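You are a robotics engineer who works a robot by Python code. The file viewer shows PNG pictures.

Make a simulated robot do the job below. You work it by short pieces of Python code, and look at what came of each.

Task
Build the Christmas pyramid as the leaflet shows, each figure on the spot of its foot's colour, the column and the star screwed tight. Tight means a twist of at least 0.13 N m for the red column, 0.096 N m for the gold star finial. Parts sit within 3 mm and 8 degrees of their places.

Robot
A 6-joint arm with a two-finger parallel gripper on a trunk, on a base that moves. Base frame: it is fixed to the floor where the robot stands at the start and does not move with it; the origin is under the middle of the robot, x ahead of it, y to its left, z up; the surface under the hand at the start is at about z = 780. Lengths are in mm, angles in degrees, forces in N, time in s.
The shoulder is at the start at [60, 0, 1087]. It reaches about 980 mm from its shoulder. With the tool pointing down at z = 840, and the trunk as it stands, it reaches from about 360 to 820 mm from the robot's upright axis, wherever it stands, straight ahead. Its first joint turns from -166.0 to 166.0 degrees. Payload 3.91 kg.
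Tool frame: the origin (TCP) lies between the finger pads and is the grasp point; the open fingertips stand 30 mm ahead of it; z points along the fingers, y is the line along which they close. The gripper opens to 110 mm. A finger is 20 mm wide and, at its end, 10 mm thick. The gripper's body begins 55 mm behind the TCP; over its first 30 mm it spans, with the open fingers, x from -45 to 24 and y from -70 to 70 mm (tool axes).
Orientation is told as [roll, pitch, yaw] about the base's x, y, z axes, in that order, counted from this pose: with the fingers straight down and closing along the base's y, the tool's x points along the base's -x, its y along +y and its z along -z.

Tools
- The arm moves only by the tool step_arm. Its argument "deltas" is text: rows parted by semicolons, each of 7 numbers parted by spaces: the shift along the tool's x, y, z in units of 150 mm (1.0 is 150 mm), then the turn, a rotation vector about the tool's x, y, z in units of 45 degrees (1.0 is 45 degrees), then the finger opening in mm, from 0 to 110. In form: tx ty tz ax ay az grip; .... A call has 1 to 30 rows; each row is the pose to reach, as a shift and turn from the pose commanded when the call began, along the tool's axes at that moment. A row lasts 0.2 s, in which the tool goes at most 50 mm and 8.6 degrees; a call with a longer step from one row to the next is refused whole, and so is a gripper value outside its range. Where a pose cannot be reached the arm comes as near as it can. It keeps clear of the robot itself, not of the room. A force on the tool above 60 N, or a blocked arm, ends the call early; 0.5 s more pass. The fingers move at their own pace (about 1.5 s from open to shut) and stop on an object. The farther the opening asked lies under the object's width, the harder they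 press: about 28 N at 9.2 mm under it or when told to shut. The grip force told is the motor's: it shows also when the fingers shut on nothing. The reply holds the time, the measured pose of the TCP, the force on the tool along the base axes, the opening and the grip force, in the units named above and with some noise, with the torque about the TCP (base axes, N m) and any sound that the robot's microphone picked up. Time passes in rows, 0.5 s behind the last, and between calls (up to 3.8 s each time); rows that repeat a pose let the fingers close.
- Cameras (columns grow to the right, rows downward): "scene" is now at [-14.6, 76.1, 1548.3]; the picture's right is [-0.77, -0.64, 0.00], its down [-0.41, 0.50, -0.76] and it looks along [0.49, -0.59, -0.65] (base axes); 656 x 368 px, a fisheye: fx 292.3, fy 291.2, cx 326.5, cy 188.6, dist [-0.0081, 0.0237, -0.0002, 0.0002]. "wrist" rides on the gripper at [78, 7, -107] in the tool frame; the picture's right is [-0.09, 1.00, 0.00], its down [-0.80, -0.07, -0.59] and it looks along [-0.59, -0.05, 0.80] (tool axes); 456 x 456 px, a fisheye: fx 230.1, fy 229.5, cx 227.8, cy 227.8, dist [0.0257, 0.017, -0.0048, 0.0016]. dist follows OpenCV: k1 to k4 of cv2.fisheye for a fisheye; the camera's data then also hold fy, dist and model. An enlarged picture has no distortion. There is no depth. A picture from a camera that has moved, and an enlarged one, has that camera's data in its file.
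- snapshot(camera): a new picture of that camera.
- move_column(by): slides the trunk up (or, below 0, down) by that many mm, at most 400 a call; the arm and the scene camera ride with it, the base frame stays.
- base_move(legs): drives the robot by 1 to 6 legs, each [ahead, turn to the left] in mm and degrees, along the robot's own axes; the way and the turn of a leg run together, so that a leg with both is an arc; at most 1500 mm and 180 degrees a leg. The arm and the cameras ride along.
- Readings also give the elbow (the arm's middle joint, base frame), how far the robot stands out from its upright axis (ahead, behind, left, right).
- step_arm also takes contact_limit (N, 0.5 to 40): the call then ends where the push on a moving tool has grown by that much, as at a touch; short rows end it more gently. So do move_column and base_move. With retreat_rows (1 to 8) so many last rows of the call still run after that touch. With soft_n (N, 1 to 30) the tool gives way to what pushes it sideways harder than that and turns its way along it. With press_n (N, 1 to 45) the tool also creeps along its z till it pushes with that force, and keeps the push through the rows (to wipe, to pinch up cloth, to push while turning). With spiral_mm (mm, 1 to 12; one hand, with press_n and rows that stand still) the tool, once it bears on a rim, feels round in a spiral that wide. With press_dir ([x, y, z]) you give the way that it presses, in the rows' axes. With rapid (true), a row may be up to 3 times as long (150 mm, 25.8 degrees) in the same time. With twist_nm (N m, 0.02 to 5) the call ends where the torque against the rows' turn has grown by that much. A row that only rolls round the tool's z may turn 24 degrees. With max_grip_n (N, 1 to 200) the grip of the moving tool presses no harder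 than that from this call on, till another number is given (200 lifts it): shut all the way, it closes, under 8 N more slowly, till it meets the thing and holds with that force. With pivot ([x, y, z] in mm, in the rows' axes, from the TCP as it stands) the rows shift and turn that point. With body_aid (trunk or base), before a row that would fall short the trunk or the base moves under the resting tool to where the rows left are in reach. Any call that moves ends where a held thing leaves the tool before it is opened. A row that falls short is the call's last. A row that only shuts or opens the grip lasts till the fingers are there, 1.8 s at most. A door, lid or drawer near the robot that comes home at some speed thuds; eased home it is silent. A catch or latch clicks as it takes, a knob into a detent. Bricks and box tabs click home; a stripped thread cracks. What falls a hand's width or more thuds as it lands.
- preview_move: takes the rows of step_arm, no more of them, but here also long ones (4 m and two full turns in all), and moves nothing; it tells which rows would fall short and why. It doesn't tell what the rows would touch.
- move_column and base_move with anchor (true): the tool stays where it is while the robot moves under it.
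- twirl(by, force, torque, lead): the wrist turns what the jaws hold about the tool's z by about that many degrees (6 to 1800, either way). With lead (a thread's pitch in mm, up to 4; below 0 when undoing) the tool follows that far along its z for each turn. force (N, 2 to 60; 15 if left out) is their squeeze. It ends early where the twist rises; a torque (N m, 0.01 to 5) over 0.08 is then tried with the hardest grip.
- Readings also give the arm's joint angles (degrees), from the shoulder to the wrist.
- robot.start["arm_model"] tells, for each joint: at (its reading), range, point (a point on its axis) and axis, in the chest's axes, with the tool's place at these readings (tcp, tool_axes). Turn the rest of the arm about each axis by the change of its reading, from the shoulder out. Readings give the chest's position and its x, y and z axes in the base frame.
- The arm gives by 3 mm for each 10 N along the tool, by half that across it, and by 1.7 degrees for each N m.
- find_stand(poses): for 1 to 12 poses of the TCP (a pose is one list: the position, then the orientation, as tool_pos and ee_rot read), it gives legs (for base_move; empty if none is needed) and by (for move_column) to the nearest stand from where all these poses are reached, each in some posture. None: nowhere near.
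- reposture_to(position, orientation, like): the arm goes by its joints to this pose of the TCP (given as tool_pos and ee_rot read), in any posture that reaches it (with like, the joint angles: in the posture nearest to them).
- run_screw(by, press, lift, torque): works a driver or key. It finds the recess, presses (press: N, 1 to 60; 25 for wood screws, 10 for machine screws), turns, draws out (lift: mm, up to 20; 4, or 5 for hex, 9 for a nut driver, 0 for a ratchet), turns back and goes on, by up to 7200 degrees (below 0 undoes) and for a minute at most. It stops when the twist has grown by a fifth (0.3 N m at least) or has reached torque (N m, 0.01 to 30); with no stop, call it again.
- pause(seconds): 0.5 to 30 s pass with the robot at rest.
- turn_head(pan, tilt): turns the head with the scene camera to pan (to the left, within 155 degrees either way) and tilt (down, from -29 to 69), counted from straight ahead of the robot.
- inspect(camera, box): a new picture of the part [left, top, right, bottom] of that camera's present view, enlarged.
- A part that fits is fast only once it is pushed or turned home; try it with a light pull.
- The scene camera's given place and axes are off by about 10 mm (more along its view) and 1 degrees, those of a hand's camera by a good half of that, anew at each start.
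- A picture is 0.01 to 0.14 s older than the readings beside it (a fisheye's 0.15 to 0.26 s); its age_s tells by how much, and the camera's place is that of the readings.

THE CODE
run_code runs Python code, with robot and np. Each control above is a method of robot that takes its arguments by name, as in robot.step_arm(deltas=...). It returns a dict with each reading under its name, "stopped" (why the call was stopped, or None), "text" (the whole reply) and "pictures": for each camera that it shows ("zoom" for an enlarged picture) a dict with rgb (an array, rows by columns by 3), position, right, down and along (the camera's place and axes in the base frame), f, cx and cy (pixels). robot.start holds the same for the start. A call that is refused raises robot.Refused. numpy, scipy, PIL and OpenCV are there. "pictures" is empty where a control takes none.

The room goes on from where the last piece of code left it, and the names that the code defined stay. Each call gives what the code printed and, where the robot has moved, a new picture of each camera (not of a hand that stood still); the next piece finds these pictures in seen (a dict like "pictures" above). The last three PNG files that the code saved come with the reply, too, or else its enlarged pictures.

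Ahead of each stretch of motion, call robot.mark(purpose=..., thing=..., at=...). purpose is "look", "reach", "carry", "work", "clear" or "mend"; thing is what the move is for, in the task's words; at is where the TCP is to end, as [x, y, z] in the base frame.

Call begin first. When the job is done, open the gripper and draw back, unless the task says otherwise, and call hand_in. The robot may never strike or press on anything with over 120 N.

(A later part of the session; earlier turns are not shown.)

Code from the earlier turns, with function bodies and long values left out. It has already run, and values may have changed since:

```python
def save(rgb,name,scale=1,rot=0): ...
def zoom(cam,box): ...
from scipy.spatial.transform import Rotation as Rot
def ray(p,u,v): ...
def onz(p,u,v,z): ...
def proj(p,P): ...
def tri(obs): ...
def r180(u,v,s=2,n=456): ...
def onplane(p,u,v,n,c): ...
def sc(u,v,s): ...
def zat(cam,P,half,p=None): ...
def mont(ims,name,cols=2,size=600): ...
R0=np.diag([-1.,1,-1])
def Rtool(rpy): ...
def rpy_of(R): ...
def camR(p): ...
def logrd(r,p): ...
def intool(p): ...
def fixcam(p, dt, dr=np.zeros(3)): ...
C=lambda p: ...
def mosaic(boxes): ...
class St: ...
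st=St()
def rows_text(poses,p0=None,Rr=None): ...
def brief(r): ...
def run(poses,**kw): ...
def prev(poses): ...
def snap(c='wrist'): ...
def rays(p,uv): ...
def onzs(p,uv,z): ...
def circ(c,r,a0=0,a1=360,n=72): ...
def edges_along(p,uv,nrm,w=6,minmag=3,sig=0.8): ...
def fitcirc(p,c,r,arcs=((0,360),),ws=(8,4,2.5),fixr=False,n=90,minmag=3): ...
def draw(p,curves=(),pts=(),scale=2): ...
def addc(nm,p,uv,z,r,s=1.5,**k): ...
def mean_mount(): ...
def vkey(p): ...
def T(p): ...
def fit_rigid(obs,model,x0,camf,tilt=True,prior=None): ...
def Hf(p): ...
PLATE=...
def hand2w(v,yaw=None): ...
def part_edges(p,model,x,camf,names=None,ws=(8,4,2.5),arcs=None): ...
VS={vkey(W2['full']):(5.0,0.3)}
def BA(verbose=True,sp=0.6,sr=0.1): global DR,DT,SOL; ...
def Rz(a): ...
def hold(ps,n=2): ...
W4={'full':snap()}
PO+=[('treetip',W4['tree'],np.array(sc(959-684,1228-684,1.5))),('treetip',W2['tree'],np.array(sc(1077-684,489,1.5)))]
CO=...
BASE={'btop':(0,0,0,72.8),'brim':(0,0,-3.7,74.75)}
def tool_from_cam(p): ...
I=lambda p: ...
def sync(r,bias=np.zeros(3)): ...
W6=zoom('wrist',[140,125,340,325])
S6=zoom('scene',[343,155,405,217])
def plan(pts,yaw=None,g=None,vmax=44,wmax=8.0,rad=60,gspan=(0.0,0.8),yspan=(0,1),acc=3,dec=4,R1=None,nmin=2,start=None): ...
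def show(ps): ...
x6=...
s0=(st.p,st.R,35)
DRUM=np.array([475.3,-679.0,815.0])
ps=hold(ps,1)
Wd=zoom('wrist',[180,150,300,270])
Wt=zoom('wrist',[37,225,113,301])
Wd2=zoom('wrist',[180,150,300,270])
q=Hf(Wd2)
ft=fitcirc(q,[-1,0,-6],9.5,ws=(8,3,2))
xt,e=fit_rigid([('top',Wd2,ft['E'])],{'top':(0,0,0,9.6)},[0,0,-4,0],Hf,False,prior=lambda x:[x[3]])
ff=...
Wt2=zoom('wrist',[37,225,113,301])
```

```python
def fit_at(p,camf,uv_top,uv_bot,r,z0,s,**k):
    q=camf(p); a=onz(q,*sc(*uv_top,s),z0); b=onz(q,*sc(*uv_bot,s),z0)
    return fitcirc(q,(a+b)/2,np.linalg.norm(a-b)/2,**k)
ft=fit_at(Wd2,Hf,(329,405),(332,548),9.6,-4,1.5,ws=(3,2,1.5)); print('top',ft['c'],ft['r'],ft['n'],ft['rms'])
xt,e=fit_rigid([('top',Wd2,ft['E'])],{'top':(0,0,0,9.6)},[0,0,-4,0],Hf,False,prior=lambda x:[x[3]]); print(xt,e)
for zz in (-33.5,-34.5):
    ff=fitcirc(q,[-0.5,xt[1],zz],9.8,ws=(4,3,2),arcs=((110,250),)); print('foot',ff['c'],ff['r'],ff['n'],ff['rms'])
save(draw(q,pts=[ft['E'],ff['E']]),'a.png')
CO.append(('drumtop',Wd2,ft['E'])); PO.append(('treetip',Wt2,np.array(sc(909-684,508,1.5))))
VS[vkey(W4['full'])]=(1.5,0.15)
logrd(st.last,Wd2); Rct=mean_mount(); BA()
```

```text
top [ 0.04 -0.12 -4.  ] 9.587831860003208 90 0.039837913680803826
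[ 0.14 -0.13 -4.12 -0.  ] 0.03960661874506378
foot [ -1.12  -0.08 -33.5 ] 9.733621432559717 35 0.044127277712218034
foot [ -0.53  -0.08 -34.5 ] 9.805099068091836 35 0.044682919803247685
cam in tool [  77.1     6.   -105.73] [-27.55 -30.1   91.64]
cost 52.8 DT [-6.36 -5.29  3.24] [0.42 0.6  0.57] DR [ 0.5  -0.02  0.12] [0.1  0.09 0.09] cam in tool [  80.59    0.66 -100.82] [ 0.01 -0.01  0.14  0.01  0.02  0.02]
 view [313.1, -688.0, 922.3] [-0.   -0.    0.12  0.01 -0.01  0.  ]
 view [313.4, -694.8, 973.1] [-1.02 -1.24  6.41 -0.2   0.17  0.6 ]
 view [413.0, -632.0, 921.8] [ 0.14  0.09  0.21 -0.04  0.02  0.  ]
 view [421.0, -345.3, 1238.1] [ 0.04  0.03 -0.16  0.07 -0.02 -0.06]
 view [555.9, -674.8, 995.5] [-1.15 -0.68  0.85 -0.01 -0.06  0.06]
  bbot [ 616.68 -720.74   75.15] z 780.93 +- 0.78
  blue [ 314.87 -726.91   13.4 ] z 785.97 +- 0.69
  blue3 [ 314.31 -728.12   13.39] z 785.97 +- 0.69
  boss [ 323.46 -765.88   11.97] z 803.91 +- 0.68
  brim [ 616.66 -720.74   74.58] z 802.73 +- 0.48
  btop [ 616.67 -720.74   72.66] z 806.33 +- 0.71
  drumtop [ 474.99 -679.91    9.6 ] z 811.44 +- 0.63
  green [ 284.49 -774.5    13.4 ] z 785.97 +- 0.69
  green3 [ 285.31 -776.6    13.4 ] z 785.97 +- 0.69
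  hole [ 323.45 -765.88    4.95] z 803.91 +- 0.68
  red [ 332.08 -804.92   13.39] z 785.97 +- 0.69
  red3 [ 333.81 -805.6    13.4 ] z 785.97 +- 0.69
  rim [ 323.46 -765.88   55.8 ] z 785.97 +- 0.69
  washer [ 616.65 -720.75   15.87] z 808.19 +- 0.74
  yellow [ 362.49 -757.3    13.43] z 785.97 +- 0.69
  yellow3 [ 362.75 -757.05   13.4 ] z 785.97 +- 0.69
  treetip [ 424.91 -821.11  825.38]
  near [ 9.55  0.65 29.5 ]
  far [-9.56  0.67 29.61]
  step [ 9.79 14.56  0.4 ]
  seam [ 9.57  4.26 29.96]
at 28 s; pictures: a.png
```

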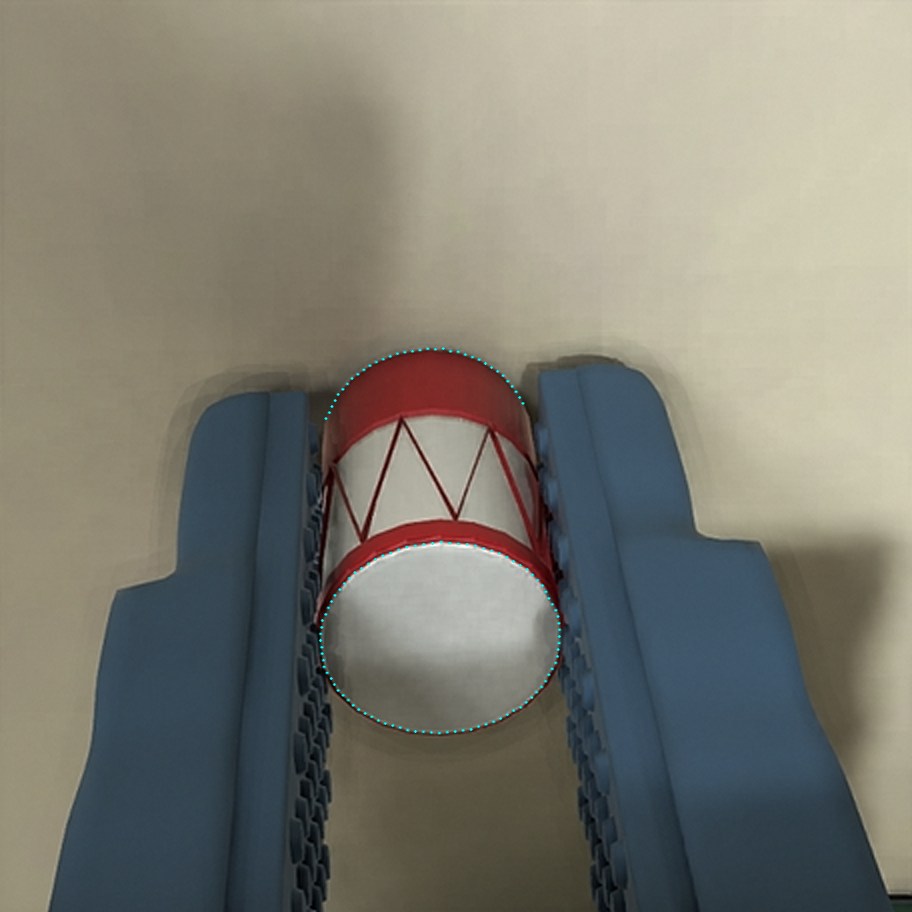

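```python
def height_on_axis(q,uv,xy):
    o,d=ray(q,*uv); t=((np.array(xy)-o[:2])@d[:2])/(d[:2]@d[:2]); return o+t*d
q=Hf(W6)
print('peg tips',height_on_axis(q,sc(683,407,2),(0.56,39.88)),height_on_axis(q,sc(194,455,2),(2.37,-40.15)),height_on_axis(q,sc(453,607,2),(41.43,.76)),'stud',height_on_axis(q,sc(440,511,2),(1.43,-.1)))
def tail(ps,steps=(3.0,2.0,1.2,0.6,0.3)):
    p,R,g=ps[-1]; out=list(ps)
    for s in steps: p=p-[0,0,s]; out.append((p,R,g))
    return out
def approach(pts,steps=(4.0,2.2,1.1,0.5,0.2),**k):
    pts=[np.array(p,float) for p in pts]; pts[-1]=pts[-1]+[0,0,sum(steps)]
    k.setdefault('dec',3)
    return tail(plan(pts,**k),steps)
PC=np.array([616.84,-720.35,0]); PYAW=-31.5; OFF=np.array([1.5,-1.0,1.0])
def spot(n): return PC+Rz(PYAW)@np.array([*PLATE[n][:2],0])
tg=spot('red')+[0,0,864]-OFF
ps=approach([[st.p[0],st.p[1],896],[tg[0],tg[1],896],tg],rad=[45,18],vmax=38)
show(ps); prev(ps)
robot.mark(purpose='carry',thing='drum figure',at=[float(tg[0]),float(tg[1]),848])
r=run(ps)
W7=zoom('wrist',[140,95,340,295]); save(W7['rgb'],'a.png',2); print(tool_from_cam(W7))
S7=zoom('scene',[343,155,405,217]); save(S7['rgb'],'b.png',1.3)
```

```text
peg tips [  0.56  39.88 -23.1 ] [  2.39 -40.1  -22.75] [ 41.43   0.81 -22.95] stud [ 1.43 -0.07 -2.03]
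    [ 475.3  -679.    823.71] -33.0 8.0
    [ 475.3  -679.    844.88] -33.0 8.0
    [ 480.82 -680.94  877.56] -33.0 8.0
    [ 510.04 -691.22  895.57] -33.0 8.0
    [ 545.26 -703.61  896.  ] -33.0 8.0
    [ 580.49 -716.    896.  ] -33.0 8.0
    [ 615.72 -728.39  896.  ] -33.0 8.0
    [ 645.1  -738.72  891.58] -33.0 8.0
    [ 649.45 -740.25  875.87] -33.0 8.0
    [ 649.45 -740.25  871.  ] -33.0 8.0
    [ 649.45 -740.25  867.  ] -33.0 8.0
    [ 649.45 -740.25  864.8 ] -33.0 8.0
    [ 649.45 -740.25  863.7 ] -33.0 8.0
    [ 649.45 -740.25  863.2 ] -33.0 8.0
    [ 649.45 -740.25  863.  ] -33.0 8.0
15 rows: every row is in reach
t 30.7 pos [650.5, -739.5, 865.6] rot [0.0, -0.1, -32.7] F [0.0, 0.1, 0.2] T [0.03, 0.01, -0.02] w 18.8 gf 27.9 stopped None
  > joints allow a turn about the tool's z of: [170.0, -170.0]
  cmd [ 649.45 -740.25  863.  ] [  0.   0. -33.] meas-cmd [1.05 0.75 2.6 ] q [-16.5, 67.3, 0.0, 50.0, 0.0, 62.6, 0.6]
(array([ 649.43, -739.71,  864.91]), array([  0.08,  -0.06, -32.78]))
at 31 s; pictures: scene, wrist, a.png, b.png
```

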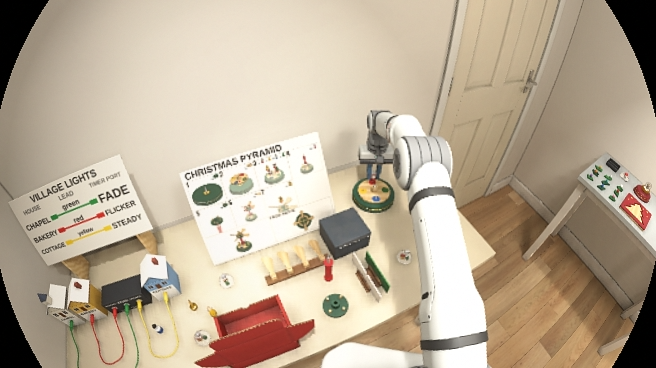

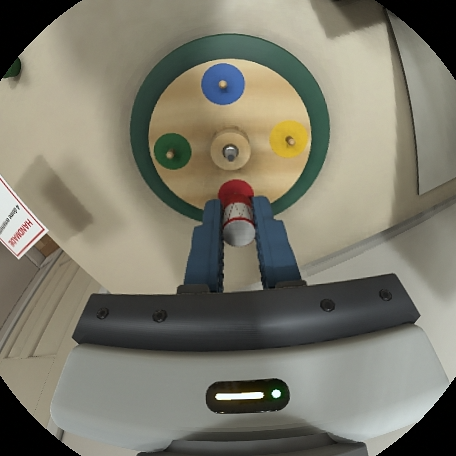

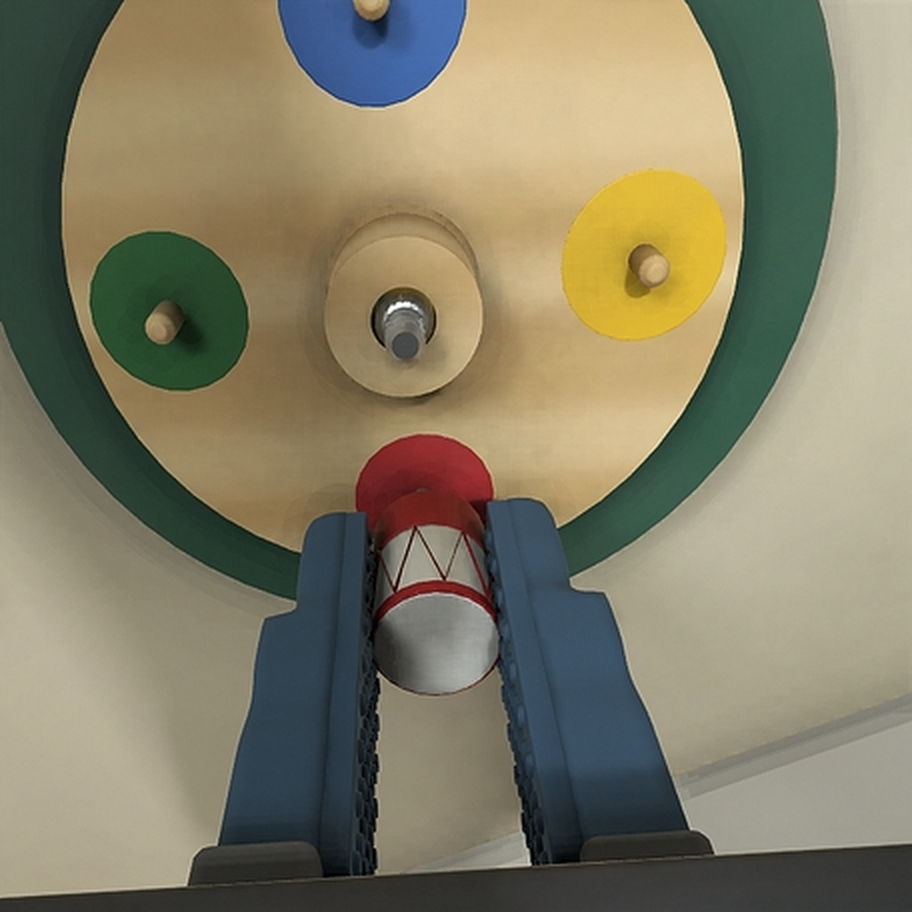

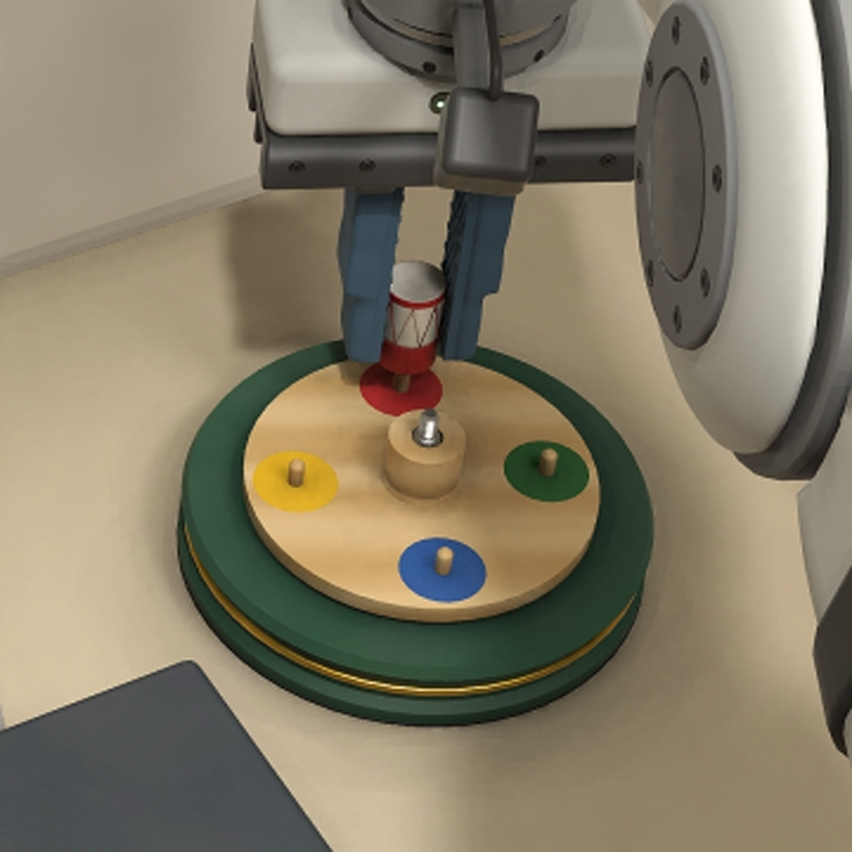

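```python
def handpose_guess(p,Pw,yaw):
    tp,rp=tool_from_cam(p); return np.array([*(Rz(-rp[2])@(np.array(Pw)-tp)),yaw-rp[2]])
def measure_plate(p,names,arcs=None,zp=813.8):
    g=handpose_guess(p,[PC[0],PC[1],zp],PYAW)
    ob=part_edges(p,PLATE,g,Hf,names,ws=(8,4,2),arcs=arcs)
    x,e=fit_rigid(ob,PLATE,g,Hf,True); print('plate in hand',x,round(e,3))
    x2,e2=fit_rigid(ob,PLATE,g,Hf,False); print('   no tilt',x2,round(e2,3))
    xw,_=fit_rigid(ob,PLATE,[PC[0],PC[1],zp,PYAW],C,False); print('   world',xw)
    return x,ob,xw
def pegpos(x,n,h=7.0):
    R=Rot.from_rotvec([x[4],x[5],0],degrees=True).as_matrix()@Rz(x[3]); return x[:3]+R@np.array([*PLATE[n][:2],h])
W7b=zoom('wrist',[135,45,325,235])
x7,ob7,xw=measure_plate(W7b,['red','yellow','blue','green','boss'],arcs={'red':((95,265),)})
print('peg',pegpos(x7,'red'))
Wd3=zoom('wrist',[180,150,300,270]); q=Hf(Wd3)
ft=fitcirc(q,[0.14,-0.13,-4.12],9.6,ws=(3,2,1.5)); print('top',ft['c'],ft['r'],ft['n'],ft['rms'])
ff=fitcirc(q,[0,-0.1,-35.3],9.87,ws=(3,2),arcs=((110,250),),minmag=1); print('foot',ff['c'],ff['r'],ff['n'],ff['rms'])
mont([draw(Hf(W7b),pts=[o[2] for o in ob7]),draw(q,pts=[ft['E'],ff['E']])],'a.png',2,684)
```

```text
red [  0.12  -0.51 -51.11] 13.36 42 0.046
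   yellow [-40.55  38.47 -51.11] 13.41 90 0.046
   blue [-79.57  -2.26 -51.11] 13.4 90 0.045
   green [-38.83 -41.27 -51.11] 13.38 90 0.046
   boss [-39.73  -1.37 -33.11] 11.94 88 0.065
plate in hand [-39.58  -1.39 -51.56   1.24  -0.02  -0.  ] 0.053
   no tilt [-39.58  -1.39 -51.56   1.24] 0.054
   world [ 615.48 -719.42  813.31  -31.55]
peg [  0.41  -0.53 -44.56]
top [ 0.22 -0.3  -4.12] 9.71507581602764 89 0.09779763384456473
foot [  0.07  -0.06 -35.3 ] 9.929288609363597 33 0.06023365751080006
at 31 s; pictures: a.png
```

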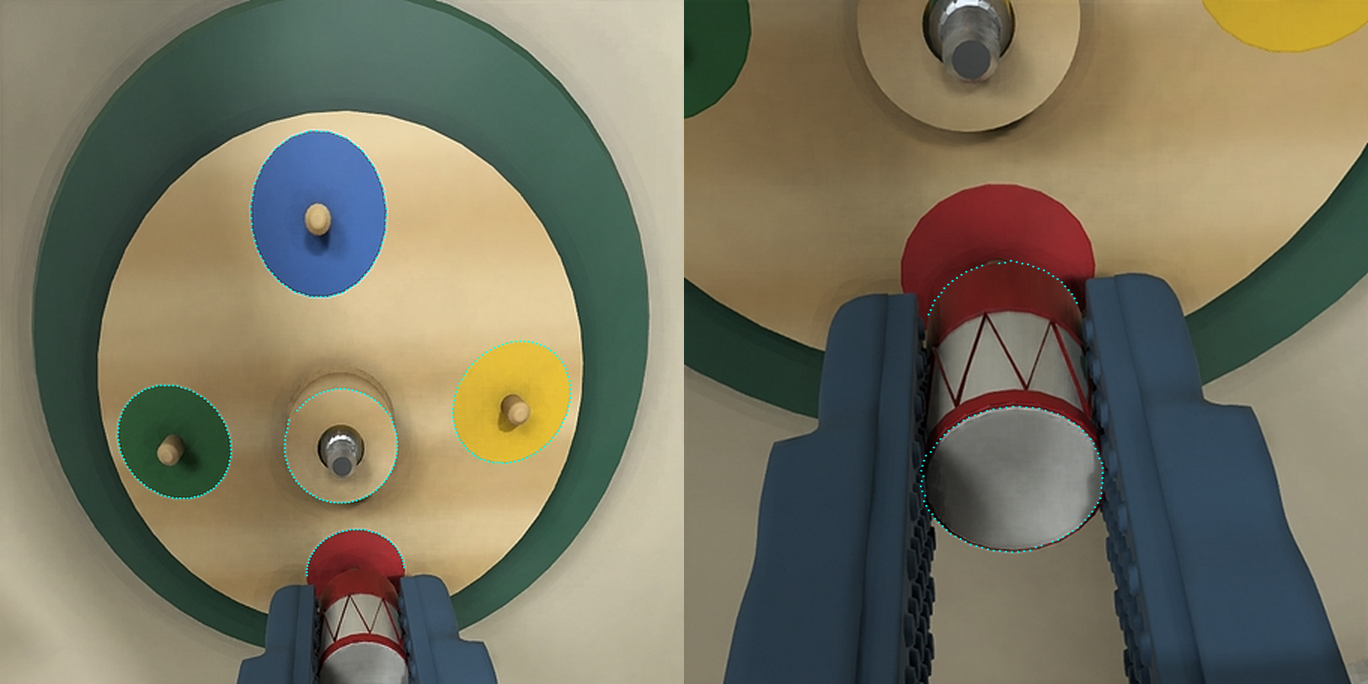

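```python
def insert(dxy,depth,free,limit=10,over=4.0,step=2.0,g=None):
    p0=st.p.copy(); c=p0+(st.R@R0)@np.array([dxy[0],dxy[1],0]); g=st.g if g is None else g
    ds=[min(2.0,free*0.3),free*0.65,free]; d=free
    while d<depth+over-1e-6: d=min(d+step,depth+over); ds.append(d)
    ps=[((p0*0.25+c*0.75 if i==0 else c)-[0,0,d],st.R,g) for i,d in enumerate(ds)]
    b0=st.last['tool_pos'][2]-p0[2]
    r=run(ps,contact_limit=limit)
    if r['stopped']: st.p=np.array([c[0],c[1],r['tool_pos'][2]-1.4]); print('  went down about',round(p0[2]-st.p[2],1),'of',depth)
    return r
r=insert((0.34,-0.45),16.3,7.5)
W8=zoom('wrist',[135,45,325,235]); x8,ob8,_=measure_plate(W8,['yellow','blue','green','boss'])
Wd4=zoom('wrist',[180,150,300,270]); q=Hf(Wd4)
ft=fitcirc(q,[0.14,-0.13,-4.12],9.6,ws=(3,2,1.5)); print('top',ft['c'],ft['r'],ft['n'],ft['rms'])
S8=zoom('scene',[343,155,405,217])
mont([draw(q,pts=[ft['E']]),S8],'a.png',2,684)
```

```text
t 32.9 pos [651.1, -740.3, 848.7] rot [0.0, 0.1, -32.8] F [-2.4, 1.5, 7.5] T [0.08, 0.13, 0.01] w 18.8 gf 28.0 stopped None
  > joints allow a turn about the tool's z of: [170.0, -170.0]
  cmd [ 649.49 -740.81  842.7 ] [  0.   0. -33.] meas-cmd [1.61 0.51 6.  ] q [-16.5, 69.2, 0.0, 48.8, 0.1, 62.0, 0.6]
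   yellow [-40.59  39.03 -35.16] 13.38 90 0.124
   blue [-79.89  -1.92 -35.16] 13.69 90 0.035
   green [-38.89 -41.36 -35.16] 13.42 90 0.12
   boss [-38.83  -0.98 -17.16] 11.93 85 0.113
plate in hand [-39.89  -1.08 -34.46   1.11  -0.36   2.82] 0.046
   no tilt [-39.84  -1.1  -34.16   1.16] 0.307
   world [ 616.21 -720.17  814.72  -31.61]
top [ 0.1  -0.07 -4.12] 9.57139661702493 79 0.06305071334227545
at 33 s; pictures: scene, wrist, a.png
```

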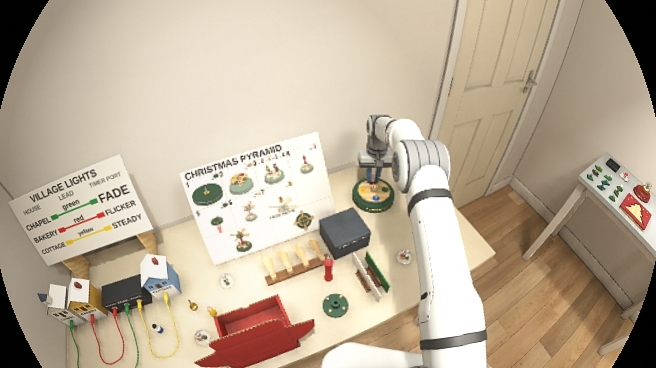

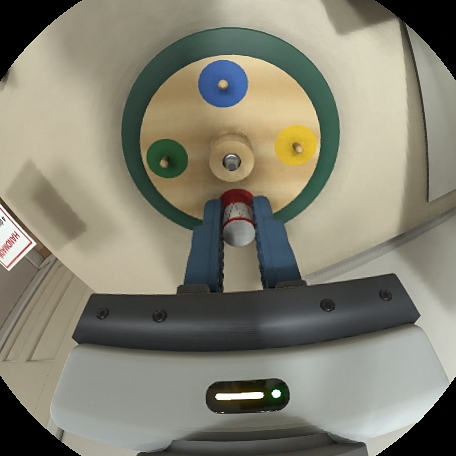

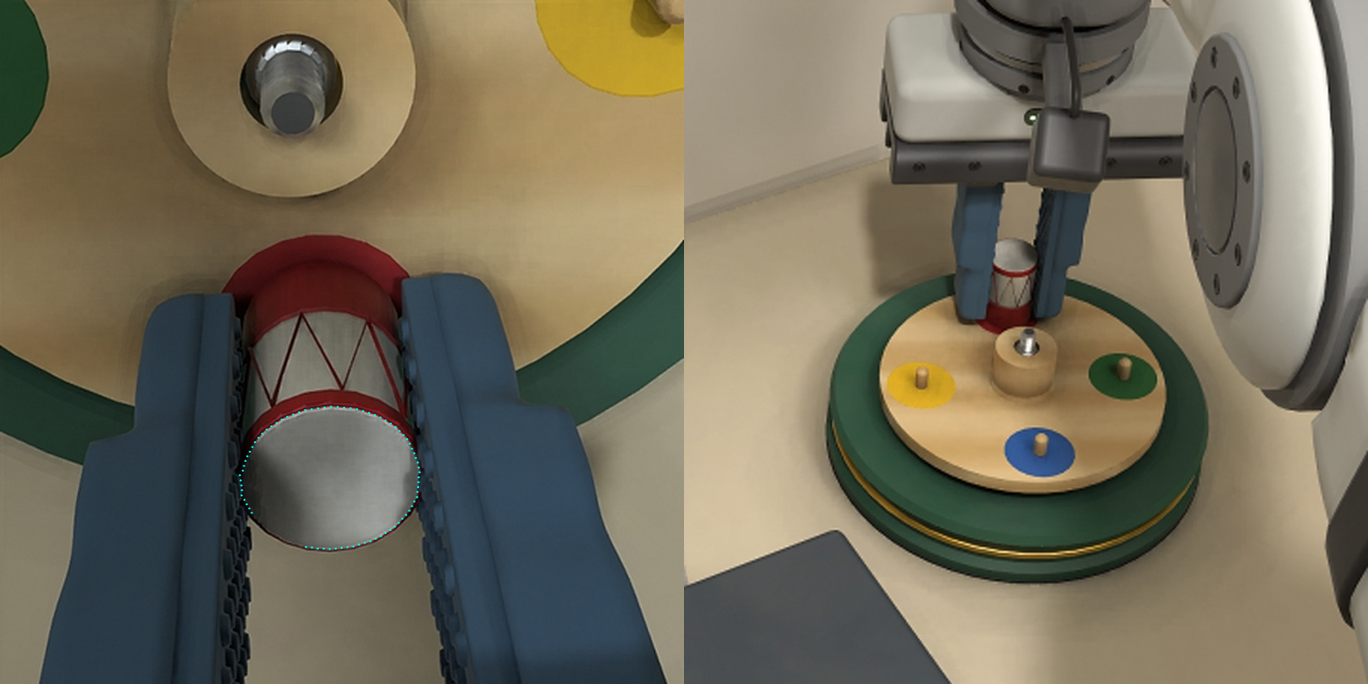

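```python
robot.mark(purpose='work',thing='drum figure',at=[649.5,-740.8,849])
p0=st.p.copy()
r=run([(p0+[0,0,d],st.R,st.g) for d in (2.5,4.5,5.6,6.0,6.2,6.25)])
W9=zoom('wrist',[135,45,325,235]); x9,ob9,_=measure_plate(W9,['yellow','blue','green','boss']); print(pegpos(x9,'red',0))
Wd5=zoom('wrist',[180,150,300,270]); q=Hf(Wd5)
ft=fitcirc(q,[0.14,-0.13,-4.12],9.6,ws=(3,2,1.5)); print('top',ft['c'],ft['r'],ft['n'],ft['rms'])
S9=zoom('scene',[343,155,405,217])
mont([draw(q,pts=[ft['E']]),S9],'a.png',2,684)
```

```text
t 34.4 pos [651.1, -739.6, 851.2] rot [0.0, 0.1, -32.8] F [0.1, 0.0, -0.1] T [-0.01, -0.02, -0.01] w 18.8 gf 27.7 stopped None
  > joints allow a turn about the tool's z of: [170.0, -170.0]
  cmd [ 649.49 -740.81  848.95] [  0.   0. -33.] meas-cmd [1.61 1.21 2.25] q [-16.5, 68.7, 0.0, 49.5, 0.0, 61.7, 0.6]
   yellow [-39.39  39.89 -37.3 ] 13.53 90 0.042
   blue [-79.36  -0.61 -37.3 ] 13.51 90 0.039
   green [-38.83 -40.59 -37.3 ] 13.51 90 0.041
   boss [-39.1   -0.32 -19.3 ] 12.06 87 0.05
plate in hand [-39.37  -0.33 -36.45   0.39  -0.03  -0.06] 0.046
   no tilt [-39.37  -0.33 -36.46   0.39] 0.046
   world [ 616.67 -720.55  814.56  -32.33]
[  0.63  -0.06 -36.41]
top [ 0.1  -0.08 -4.12] 9.567416045507573 83 0.061810197879919926
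at 34 s; pictures: scene, wrist, a.png
```

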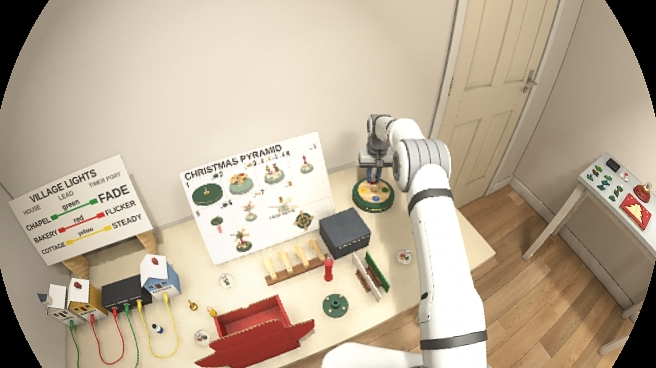

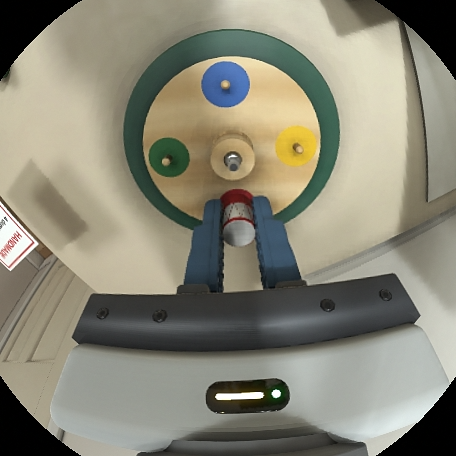

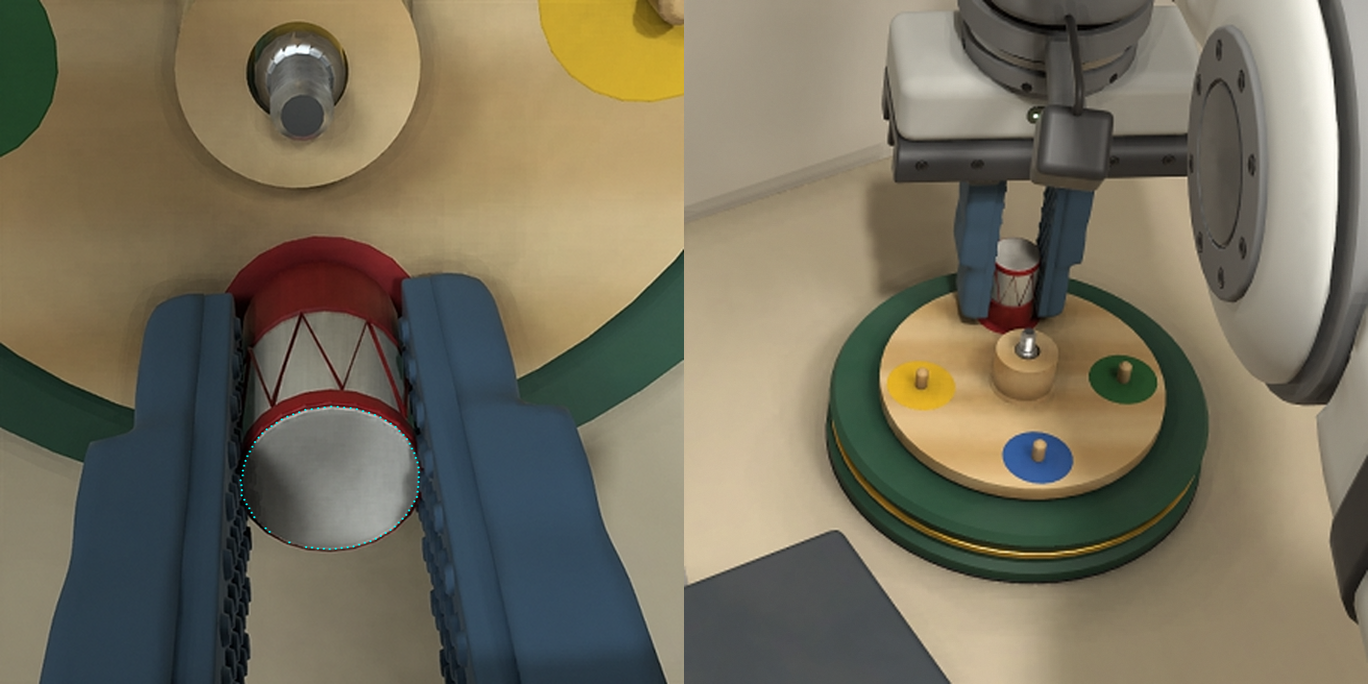

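```python
def scene_plate(S,names=('yellow','blue','green'),z=813.5,c=(614.3,-721.3),yaw=-30.7):
    out=[]
    for n in names:
        f=fitcirc(S,np.array([*c,z])+Rz(yaw)@np.array([*PLATE[n][:2],0]),13.35,ws=(8,4,2)); out.append(f['c'][:2])
    return np.array(out)
for S in (S6,S7,S8,S9):
    o=scene_plate(S); print(o.ravel(),'centre',(o[0]+o[2])/2, S['position'])
    f=fitcirc(S,[614.1,-721.3,780],75,ws=(3,2),arcs=((70,220),)); print('   base',f['c'],f['r'])
for W,x in ((W7b,x7),(W8,x8),(W9,x9)):
    q=Hf(W); f=fitcirc(q,x[:3]+[0,0,-11.5],74.75,ws=(10,4,2),arcs=((30,110),(250,330)))
    xb,e=fit_rigid([('brim',W,f['E'])],BASE,[x[0],x[1],x[2]-8,0],Hf,False,prior=lambda x:[x[3]]); print(xb,e,'plate-base',x[:3]-xb[:3])
```

```text
[ 633.87 -686.58  579.6  -700.53  593.32 -755.29] centre [ 613.6  -720.94] [ 130.7 -199.5 1538.7]
   base [ 614.08 -721.24  780.  ] 75.06048644541839
[ 633.79 -686.67  579.54 -700.64  593.25 -755.34] centre [ 613.52 -721.  ] [ 130.7 -199.5 1538.8]
   base [ 614.08 -721.28  780.  ] 75.08144767871727
[ 634.23 -687.19  581.34 -702.65  593.85 -756.27] centre [ 614.04 -721.73] [ 129.9 -199.  1538.9]
   base [ 613.95 -721.28  780.  ] 75.09511718979451
[ 634.17 -686.99  579.67 -700.16  592.58 -755.01] centre [ 613.37 -721.  ] [ 130.7 -199.6 1538.8]
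   base [ 614.03 -721.24  780.  ] 75.07422797669292
[-38.51  -1.34 -59.61   0.  ] 0.10469634519517022 plate-base [-1.07 -0.05  8.05]
[-38.83  -0.95 -43.16  -0.  ] 0.0389236575329732 plate-base [-1.06 -0.13  8.7 ]
[-37.91  -0.22 -44.44   0.  ] 0.04732830887298213 plate-base [-1.46 -0.11  7.99]
at 34 s; pictures: none, as the robot has not moved
```

```python
robot.mark(purpose='clear',thing='drum figure',at=[649.5,-740.8,890])
r=run([(st.p-[0,0,0.9],st.R,34)])
TREE=np.array([425.2,-820.7,814.0])
ps=approach([[st.p[0],st.p[1],897],[TREE[0],TREE[1],893],TREE],rad=[22,35],vmax=40,steps=(4,1.8,0.6))
show(ps); prev(ps)
robot.mark(purpose='reach',thing='tree figure',at=TREE.tolist())
r=run(ps)
Wt3=zoom('wrist',[180,160,300,280]); save(Wt3['rgb'],'a.png',2); print(tool_from_cam(Wt3))
S10=zoom('scene',[343,155,405,217]); save(S10['rgb'],'b.png',1.3)
```

```text
t 35.0 pos [651.2, -739.7, 850.8] rot [0.0, 0.1, -32.8] F [0.1, 0.4, 0.4] T [-0.01, 0.0, -0.01] w 33.8 gf 0.1 stopped None
  > joints allow a turn about the tool's z of: [170.0, -170.0]
  cmd [ 649.49 -740.81  848.05] [  0.   0. -33.] meas-cmd [1.71 1.11 2.75] q [-16.5, 68.8, 0.0, 49.5, 0.0, 61.7, 0.6]
    [ 649.49 -740.81  856.68] -33.0 34.0
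    [ 649.4  -740.84  877.64] -33.0 34.0
    [ 628.39 -748.33  896.62] -33.0 34.0
    [ 593.55 -760.74  896.  ] -33.0 34.0
    [ 558.71 -773.14  895.38] -33.0 34.0
    [ 523.87 -785.55  894.76] -33.0 34.0
    [ 489.03 -797.96  894.14] -33.0 34.0
    [ 454.2  -810.37  893.37] -33.0 34.0
    [ 427.36 -819.93  873.6 ] -33.0 34.0
    [ 425.2  -820.7   841.92] -33.0 34.0
    [ 425.2  -820.7   825.22] -33.0 34.0
    [ 425.2 -820.7  820.4] -33.0 34.0
    [ 425.2 -820.7  816.4] -33.0 34.0
    [ 425.2 -820.7  814.6] -33.0 34.0
    [ 425.2 -820.7  814. ] -33.0 34.0
15 rows: every row is in reach
t 38.3 pos [426.7, -820.2, 815.7] rot [0.0, 0.1, -32.8] F [-0.1, -0.2, 0.6] T [-0.01, 0.05, -0.01] w 33.8 gf 0.1 stopped None
  > joints allow a turn about the tool's z of: [190.0, -150.0]
  cmd [ 425.2 -820.7  814. ] [  0.   0. -33.] meas-cmd [1.5 0.5 1.7] q [1.3, 55.3, 0.0, 85.6, 0.0, 39.1, -17.2]
(array([ 426.65, -821.06,  814.48]), array([ -0.02,  -0.1 , -32.83]))
at 38 s; pictures: scene, wrist, a.png, b.png
```

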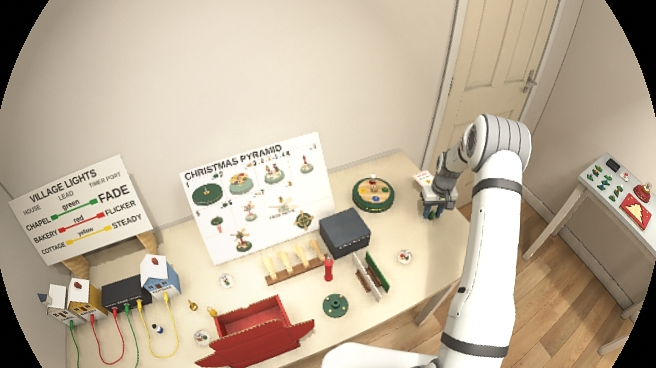

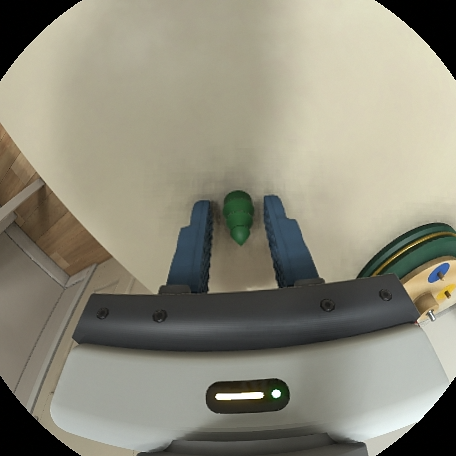

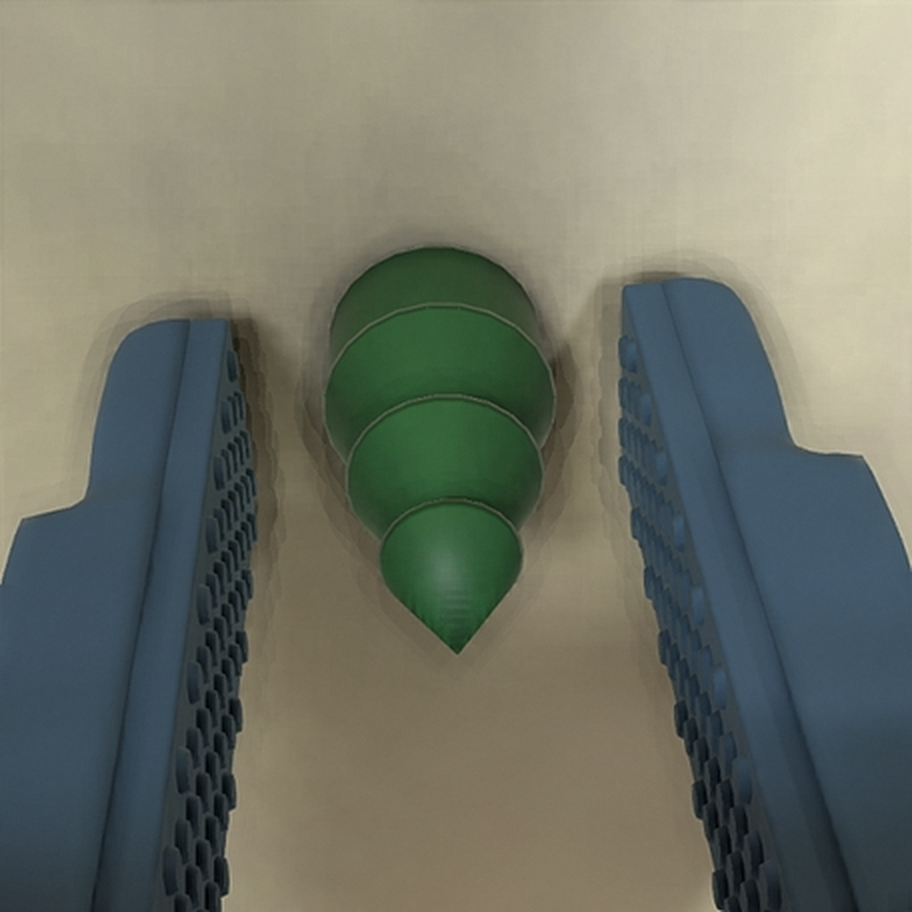

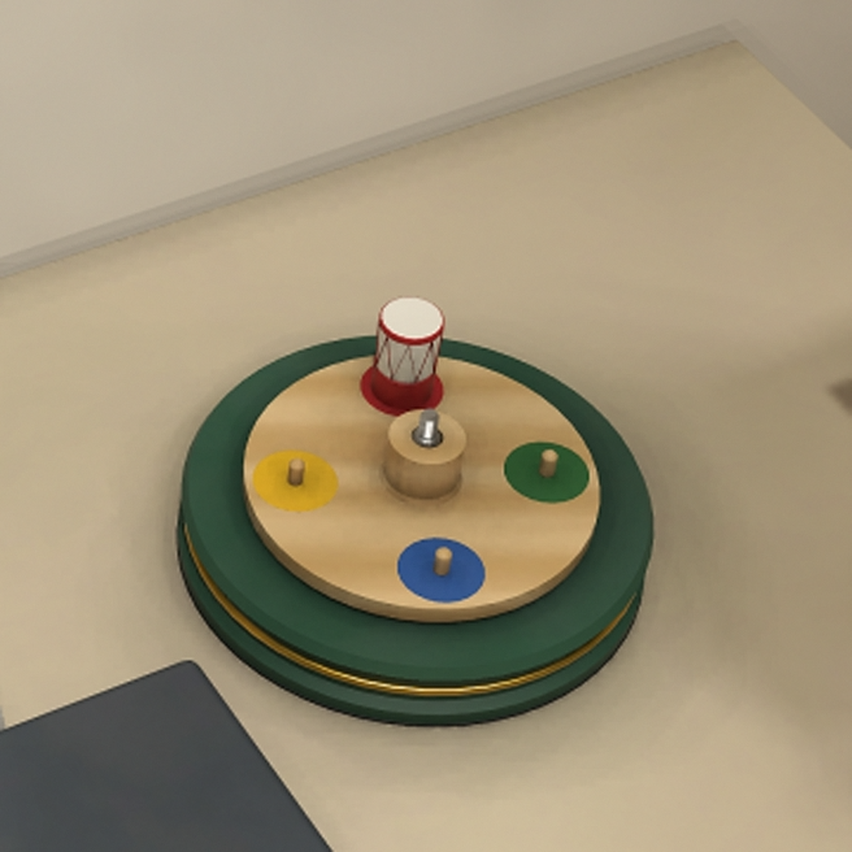

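```python
r=run([(st.p,st.R,8)])
def foot(z,rr=9.9,box=[180,160,300,280],x0=(0,0)):
    W=zoom('wrist',box); q=Hf(W)
    f=fitcirc(q,[x0[0],x0[1],z],rr,ws=(14,4,2),arcs=((115,245),),minmag=1.2,fixr=True); 
    f2=fitcirc(q,f['c'],rr,ws=(2,),arcs=((105,255),),minmag=1.2)
    print('foot fixed r',f['c'],f['n'],round(f['rms'],3),'free',f2['c'],round(f2['r'],2),round(f2['rms'],3)); return f,W
f,Wt4=foot(-34.7); 
save(draw(Hf(Wt4),pts=[f['E']],curves=[np.array([[f['c'][0],f['c'][1],-34.7+h] for h in np.arange(0,47,1.0)])]),'a.png')
```

```text
t 39.0 pos [426.9, -820.3, 815.3] rot [0.0, 0.1, -32.8] F [0.3, -0.2, 1.0] T [-0.04, -0.03, -0.04] w 19.6 gf 27.6 stopped None
  > mean force: [-0.23, 0.15, 0.02]
  > joints allow a turn about the tool's z of: [190.0, -150.0]
  cmd [ 425.2 -820.7  814. ] [  0.   0. -33.] meas-cmd [1.7 0.4 1.3] q [1.2, 55.4, 0.0, 85.5, 0.0, 39.1, -17.2]
foot fixed r [ -2.18  -0.05 -34.7 ] 32 0.033 free [ -2.14  -0.04 -34.7 ] 9.93 0.047
at 39 s; pictures: scene, wrist, a.png
```

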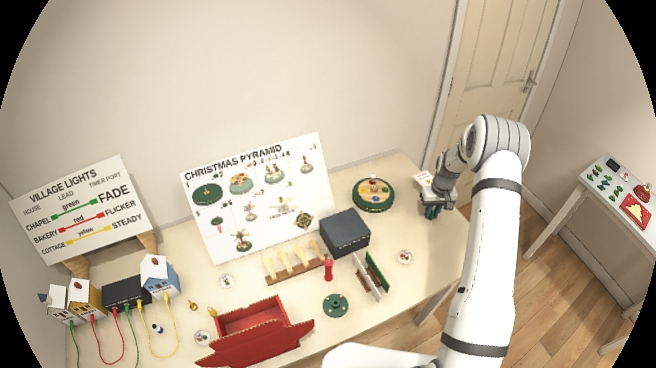

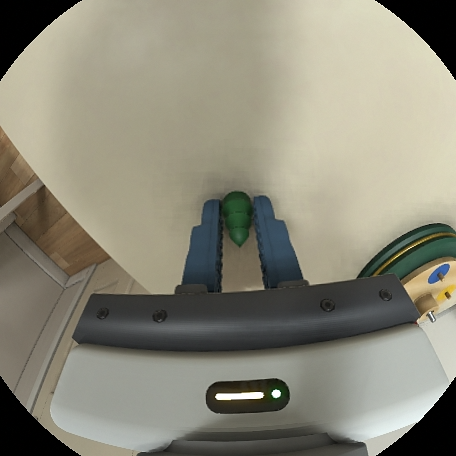

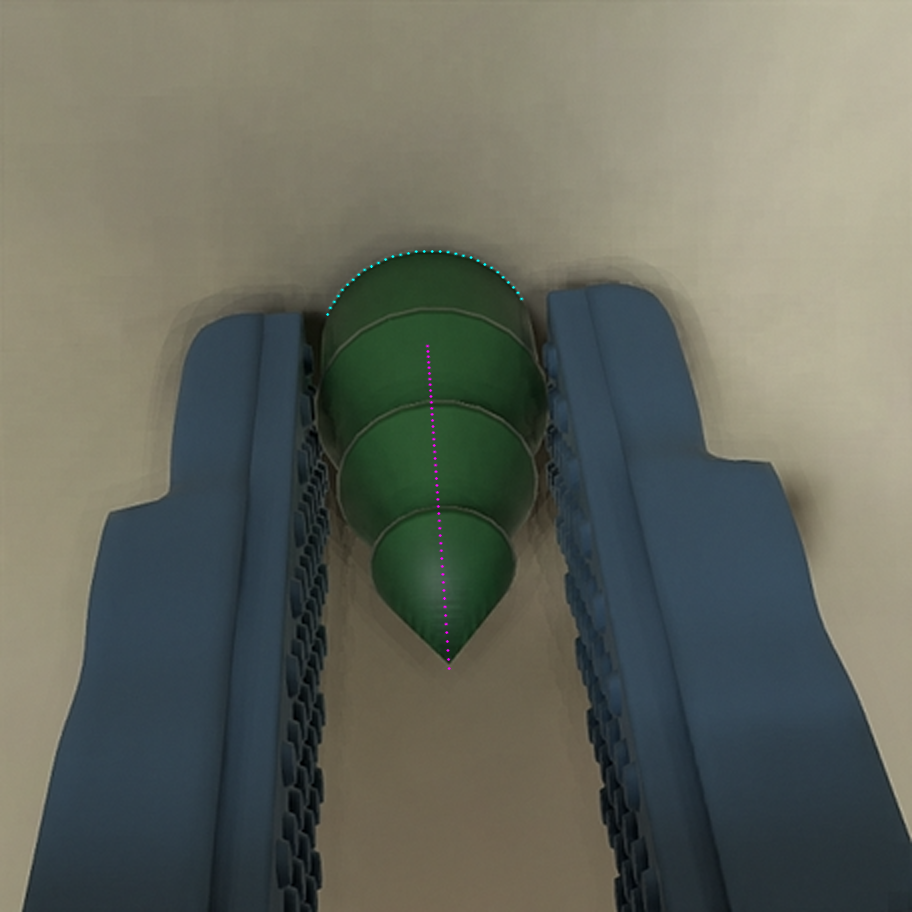

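```python
PCc=np.array([615.4,-719.9,0]); PYAW=-32.2; PZ=812.5
def spotc(n): return PCc+Rz(PYAW)@np.array([*PLATE[n][:2],0])
inh=np.array([-2.15,-0.05,-34.7])
tg=spotc('green')+[0,0,PZ+12]-Rz(-33)@inh
ps=approach([[st.p[0],st.p[1],886],[tg[0],tg[1],886],tg],rad=[45,18],vmax=38)
show(ps); prev(ps)
robot.mark(purpose='carry',thing='tree figure',at=[float(tg[0]),float(tg[1]),847])
r=run(ps)
Wp=zoom('wrist',[170,70,390,290]); x,ob_,_=measure_plate(Wp,['green','yellow','blue','boss'],arcs={'green':((115,245),)})
print('peg',pegpos(x,'green'))
f,Wf=foot(-34.7,x0=(-2.15,0))
mont([draw(Hf(Wp),pts=[o[2] for o in ob_]),draw(Hf(Wf),pts=[f['E']])],'a.png',2,684)
```

```text
[ 425.2  -820.7   822.18] -33.0 8.0
    [ 425.23 -820.69  842.06] -33.0 8.0
    [ 433.32 -817.57  871.82] -33.0 8.0
    [ 462.23 -806.42  885.81] -33.0 8.0
    [ 494.95 -793.81  886.  ] -33.0 8.0
    [ 527.67 -781.19  886.  ] -33.0 8.0
    [ 560.4  -768.57  886.  ] -33.0 8.0
    [ 588.45 -757.76  884.32] -33.0 8.0
    [ 595.89 -754.89  871.77] -33.0 8.0
    [ 595.92 -754.88  867.2 ] -33.0 8.0
    [ 595.92 -754.88  863.2 ] -33.0 8.0
    [ 595.92 -754.88  861.  ] -33.0 8.0
    [ 595.92 -754.88  859.9 ] -33.0 8.0
    [ 595.92 -754.88  859.4 ] -33.0 8.0
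    [ 595.92 -754.88  859.2 ] -33.0 8.0
15 rows: every row is in reach
t 42.1 pos [596.5, -754.8, 860.8] rot [0.0, 0.1, -32.8] F [0.2, 1.0, -0.1] T [-0.04, -0.04, 0.02] w 19.6 gf 27.8 stopped None
  > joints allow a turn about the tool's z of: [170.0, -170.0]
  cmd [ 595.92 -754.88  859.2 ] [  0.   0. -33.] meas-cmd [0.58 0.08 1.6 ] q [-13.1, 61.3, 0.0, 63.5, 0.0, 55.2, -2.8]
   green [ -1.8    0.37 -47.41] 13.4 32 0.042
   yellow [ -2.75  80.39 -47.41] 13.44 90 0.05
   blue [-42.29  39.89 -47.41] 13.43 90 0.047
   boss [ -2.32  40.35 -29.41] 11.97 90 0.052
plate in hand [ -2.26  40.39 -47.46   0.71   0.07  -0.01] 0.052
   no tilt [ -2.29  40.37 -47.4    0.69] 0.054
   world [ 617.51 -720.18  813.86  -32.15]
peg [ -1.77   0.39 -40.51]
foot fixed r [ -2.15  -0.04 -34.7 ] 32 0.038 free [ -2.04  -0.04 -34.7 ] 9.99 0.026
at 42 s; pictures: scene, wrist, a.png
```

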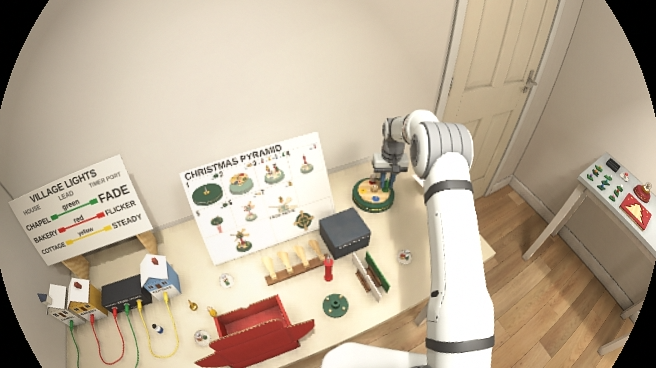

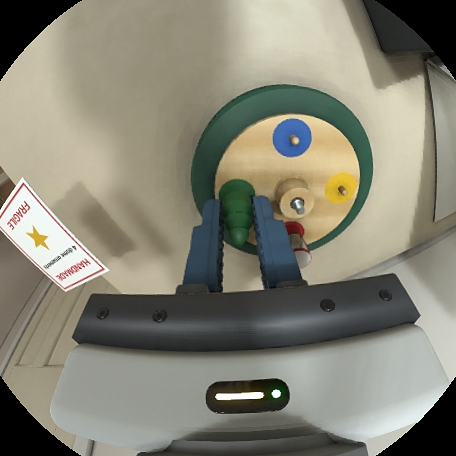

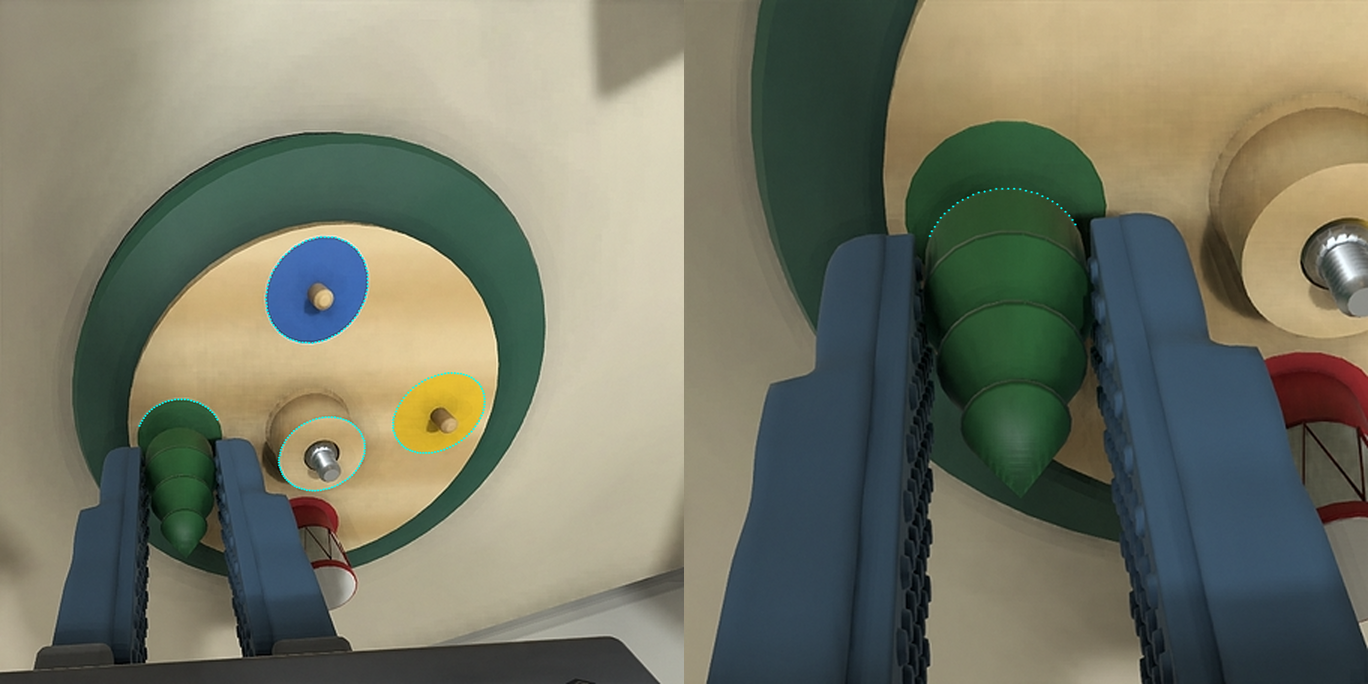

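```python
def insert(dxy,depth,free,limit=6,over=1.0,step=2.5,g=None):
    p0=st.p.copy(); c=p0+(st.R@R0)@np.array([dxy[0],dxy[1],0]); g=st.g if g is None else g
    ds=[free*0.3,free*0.8]; d=ds[-1]; end=depth+over
    n=int(np.ceil((end-1.6-d)/step)); ds+=list(np.linspace(d,end-1.6,n+1)[1:])+[end-0.5,end]
    ps=[((p0*0.2+c*0.8 if i==0 else c)-[0,0,d],st.R,g) for i,d in enumerate(ds)]
    b0=st.last['tool_pos'][2]-p0[2]
    r=run(ps,contact_limit=limit)
    if r['stopped']: st.p=np.array([c[0],c[1],r['tool_pos'][2]-b0]); print('  went down about',round(p0[2]-st.p[2],1),'of',depth)
    return r
r=insert((0.3,0.43),12.2,4.5,over=1.0)
Wp=zoom('wrist',[170,70,390,290]); x,ob_,_=measure_plate(Wp,['yellow','blue','boss'])
print('spot',pegpos(x,'green',0))
f,Wf=foot(-34.7,x0=(-2.15,0))
mont([draw(Hf(Wf),pts=[f['E']]),zoom('scene',[343,155,405,217])],'a.png',2,684)
```

```text
t 43.9 pos [597.6, -754.4, 848.9] rot [0.0, 0.1, -32.8] F [0.9, 0.2, 2.7] T [0.0, 0.01, 0.02] w 19.6 gf 28.4 stopped None
  > joints allow a turn about the tool's z of: [170.0, -170.0]
  cmd [ 596.4  -754.68  846.  ] [  0.   0. -33.] meas-cmd [1.2  0.28 2.9 ] q [-13.2, 62.4, 0.0, 63.2, 0.0, 54.3, -2.8]
   yellow [ -2.67  79.64 -34.9 ] 13.48 90 0.067
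   blue [-42.31  39.06 -34.9 ] 13.42 90 0.044
   boss [ -2.4   39.32 -16.9 ] 11.97 90 0.066
plate in hand [ -2.26  39.57 -35.15   0.67   0.54   0.11] 0.054
   no tilt [ -2.43  39.38 -34.71   0.52] 0.113
   world [ 616.69 -719.18  814.08  -32.2 ]
spot [ -1.79  -0.43 -35.53]
foot fixed r [ -2.02   0.21 -34.7 ] 26 0.116 free [ -2.31   0.07 -34.7 ] 9.8 0.079
at 44 s; pictures: scene, wrist, a.png
```

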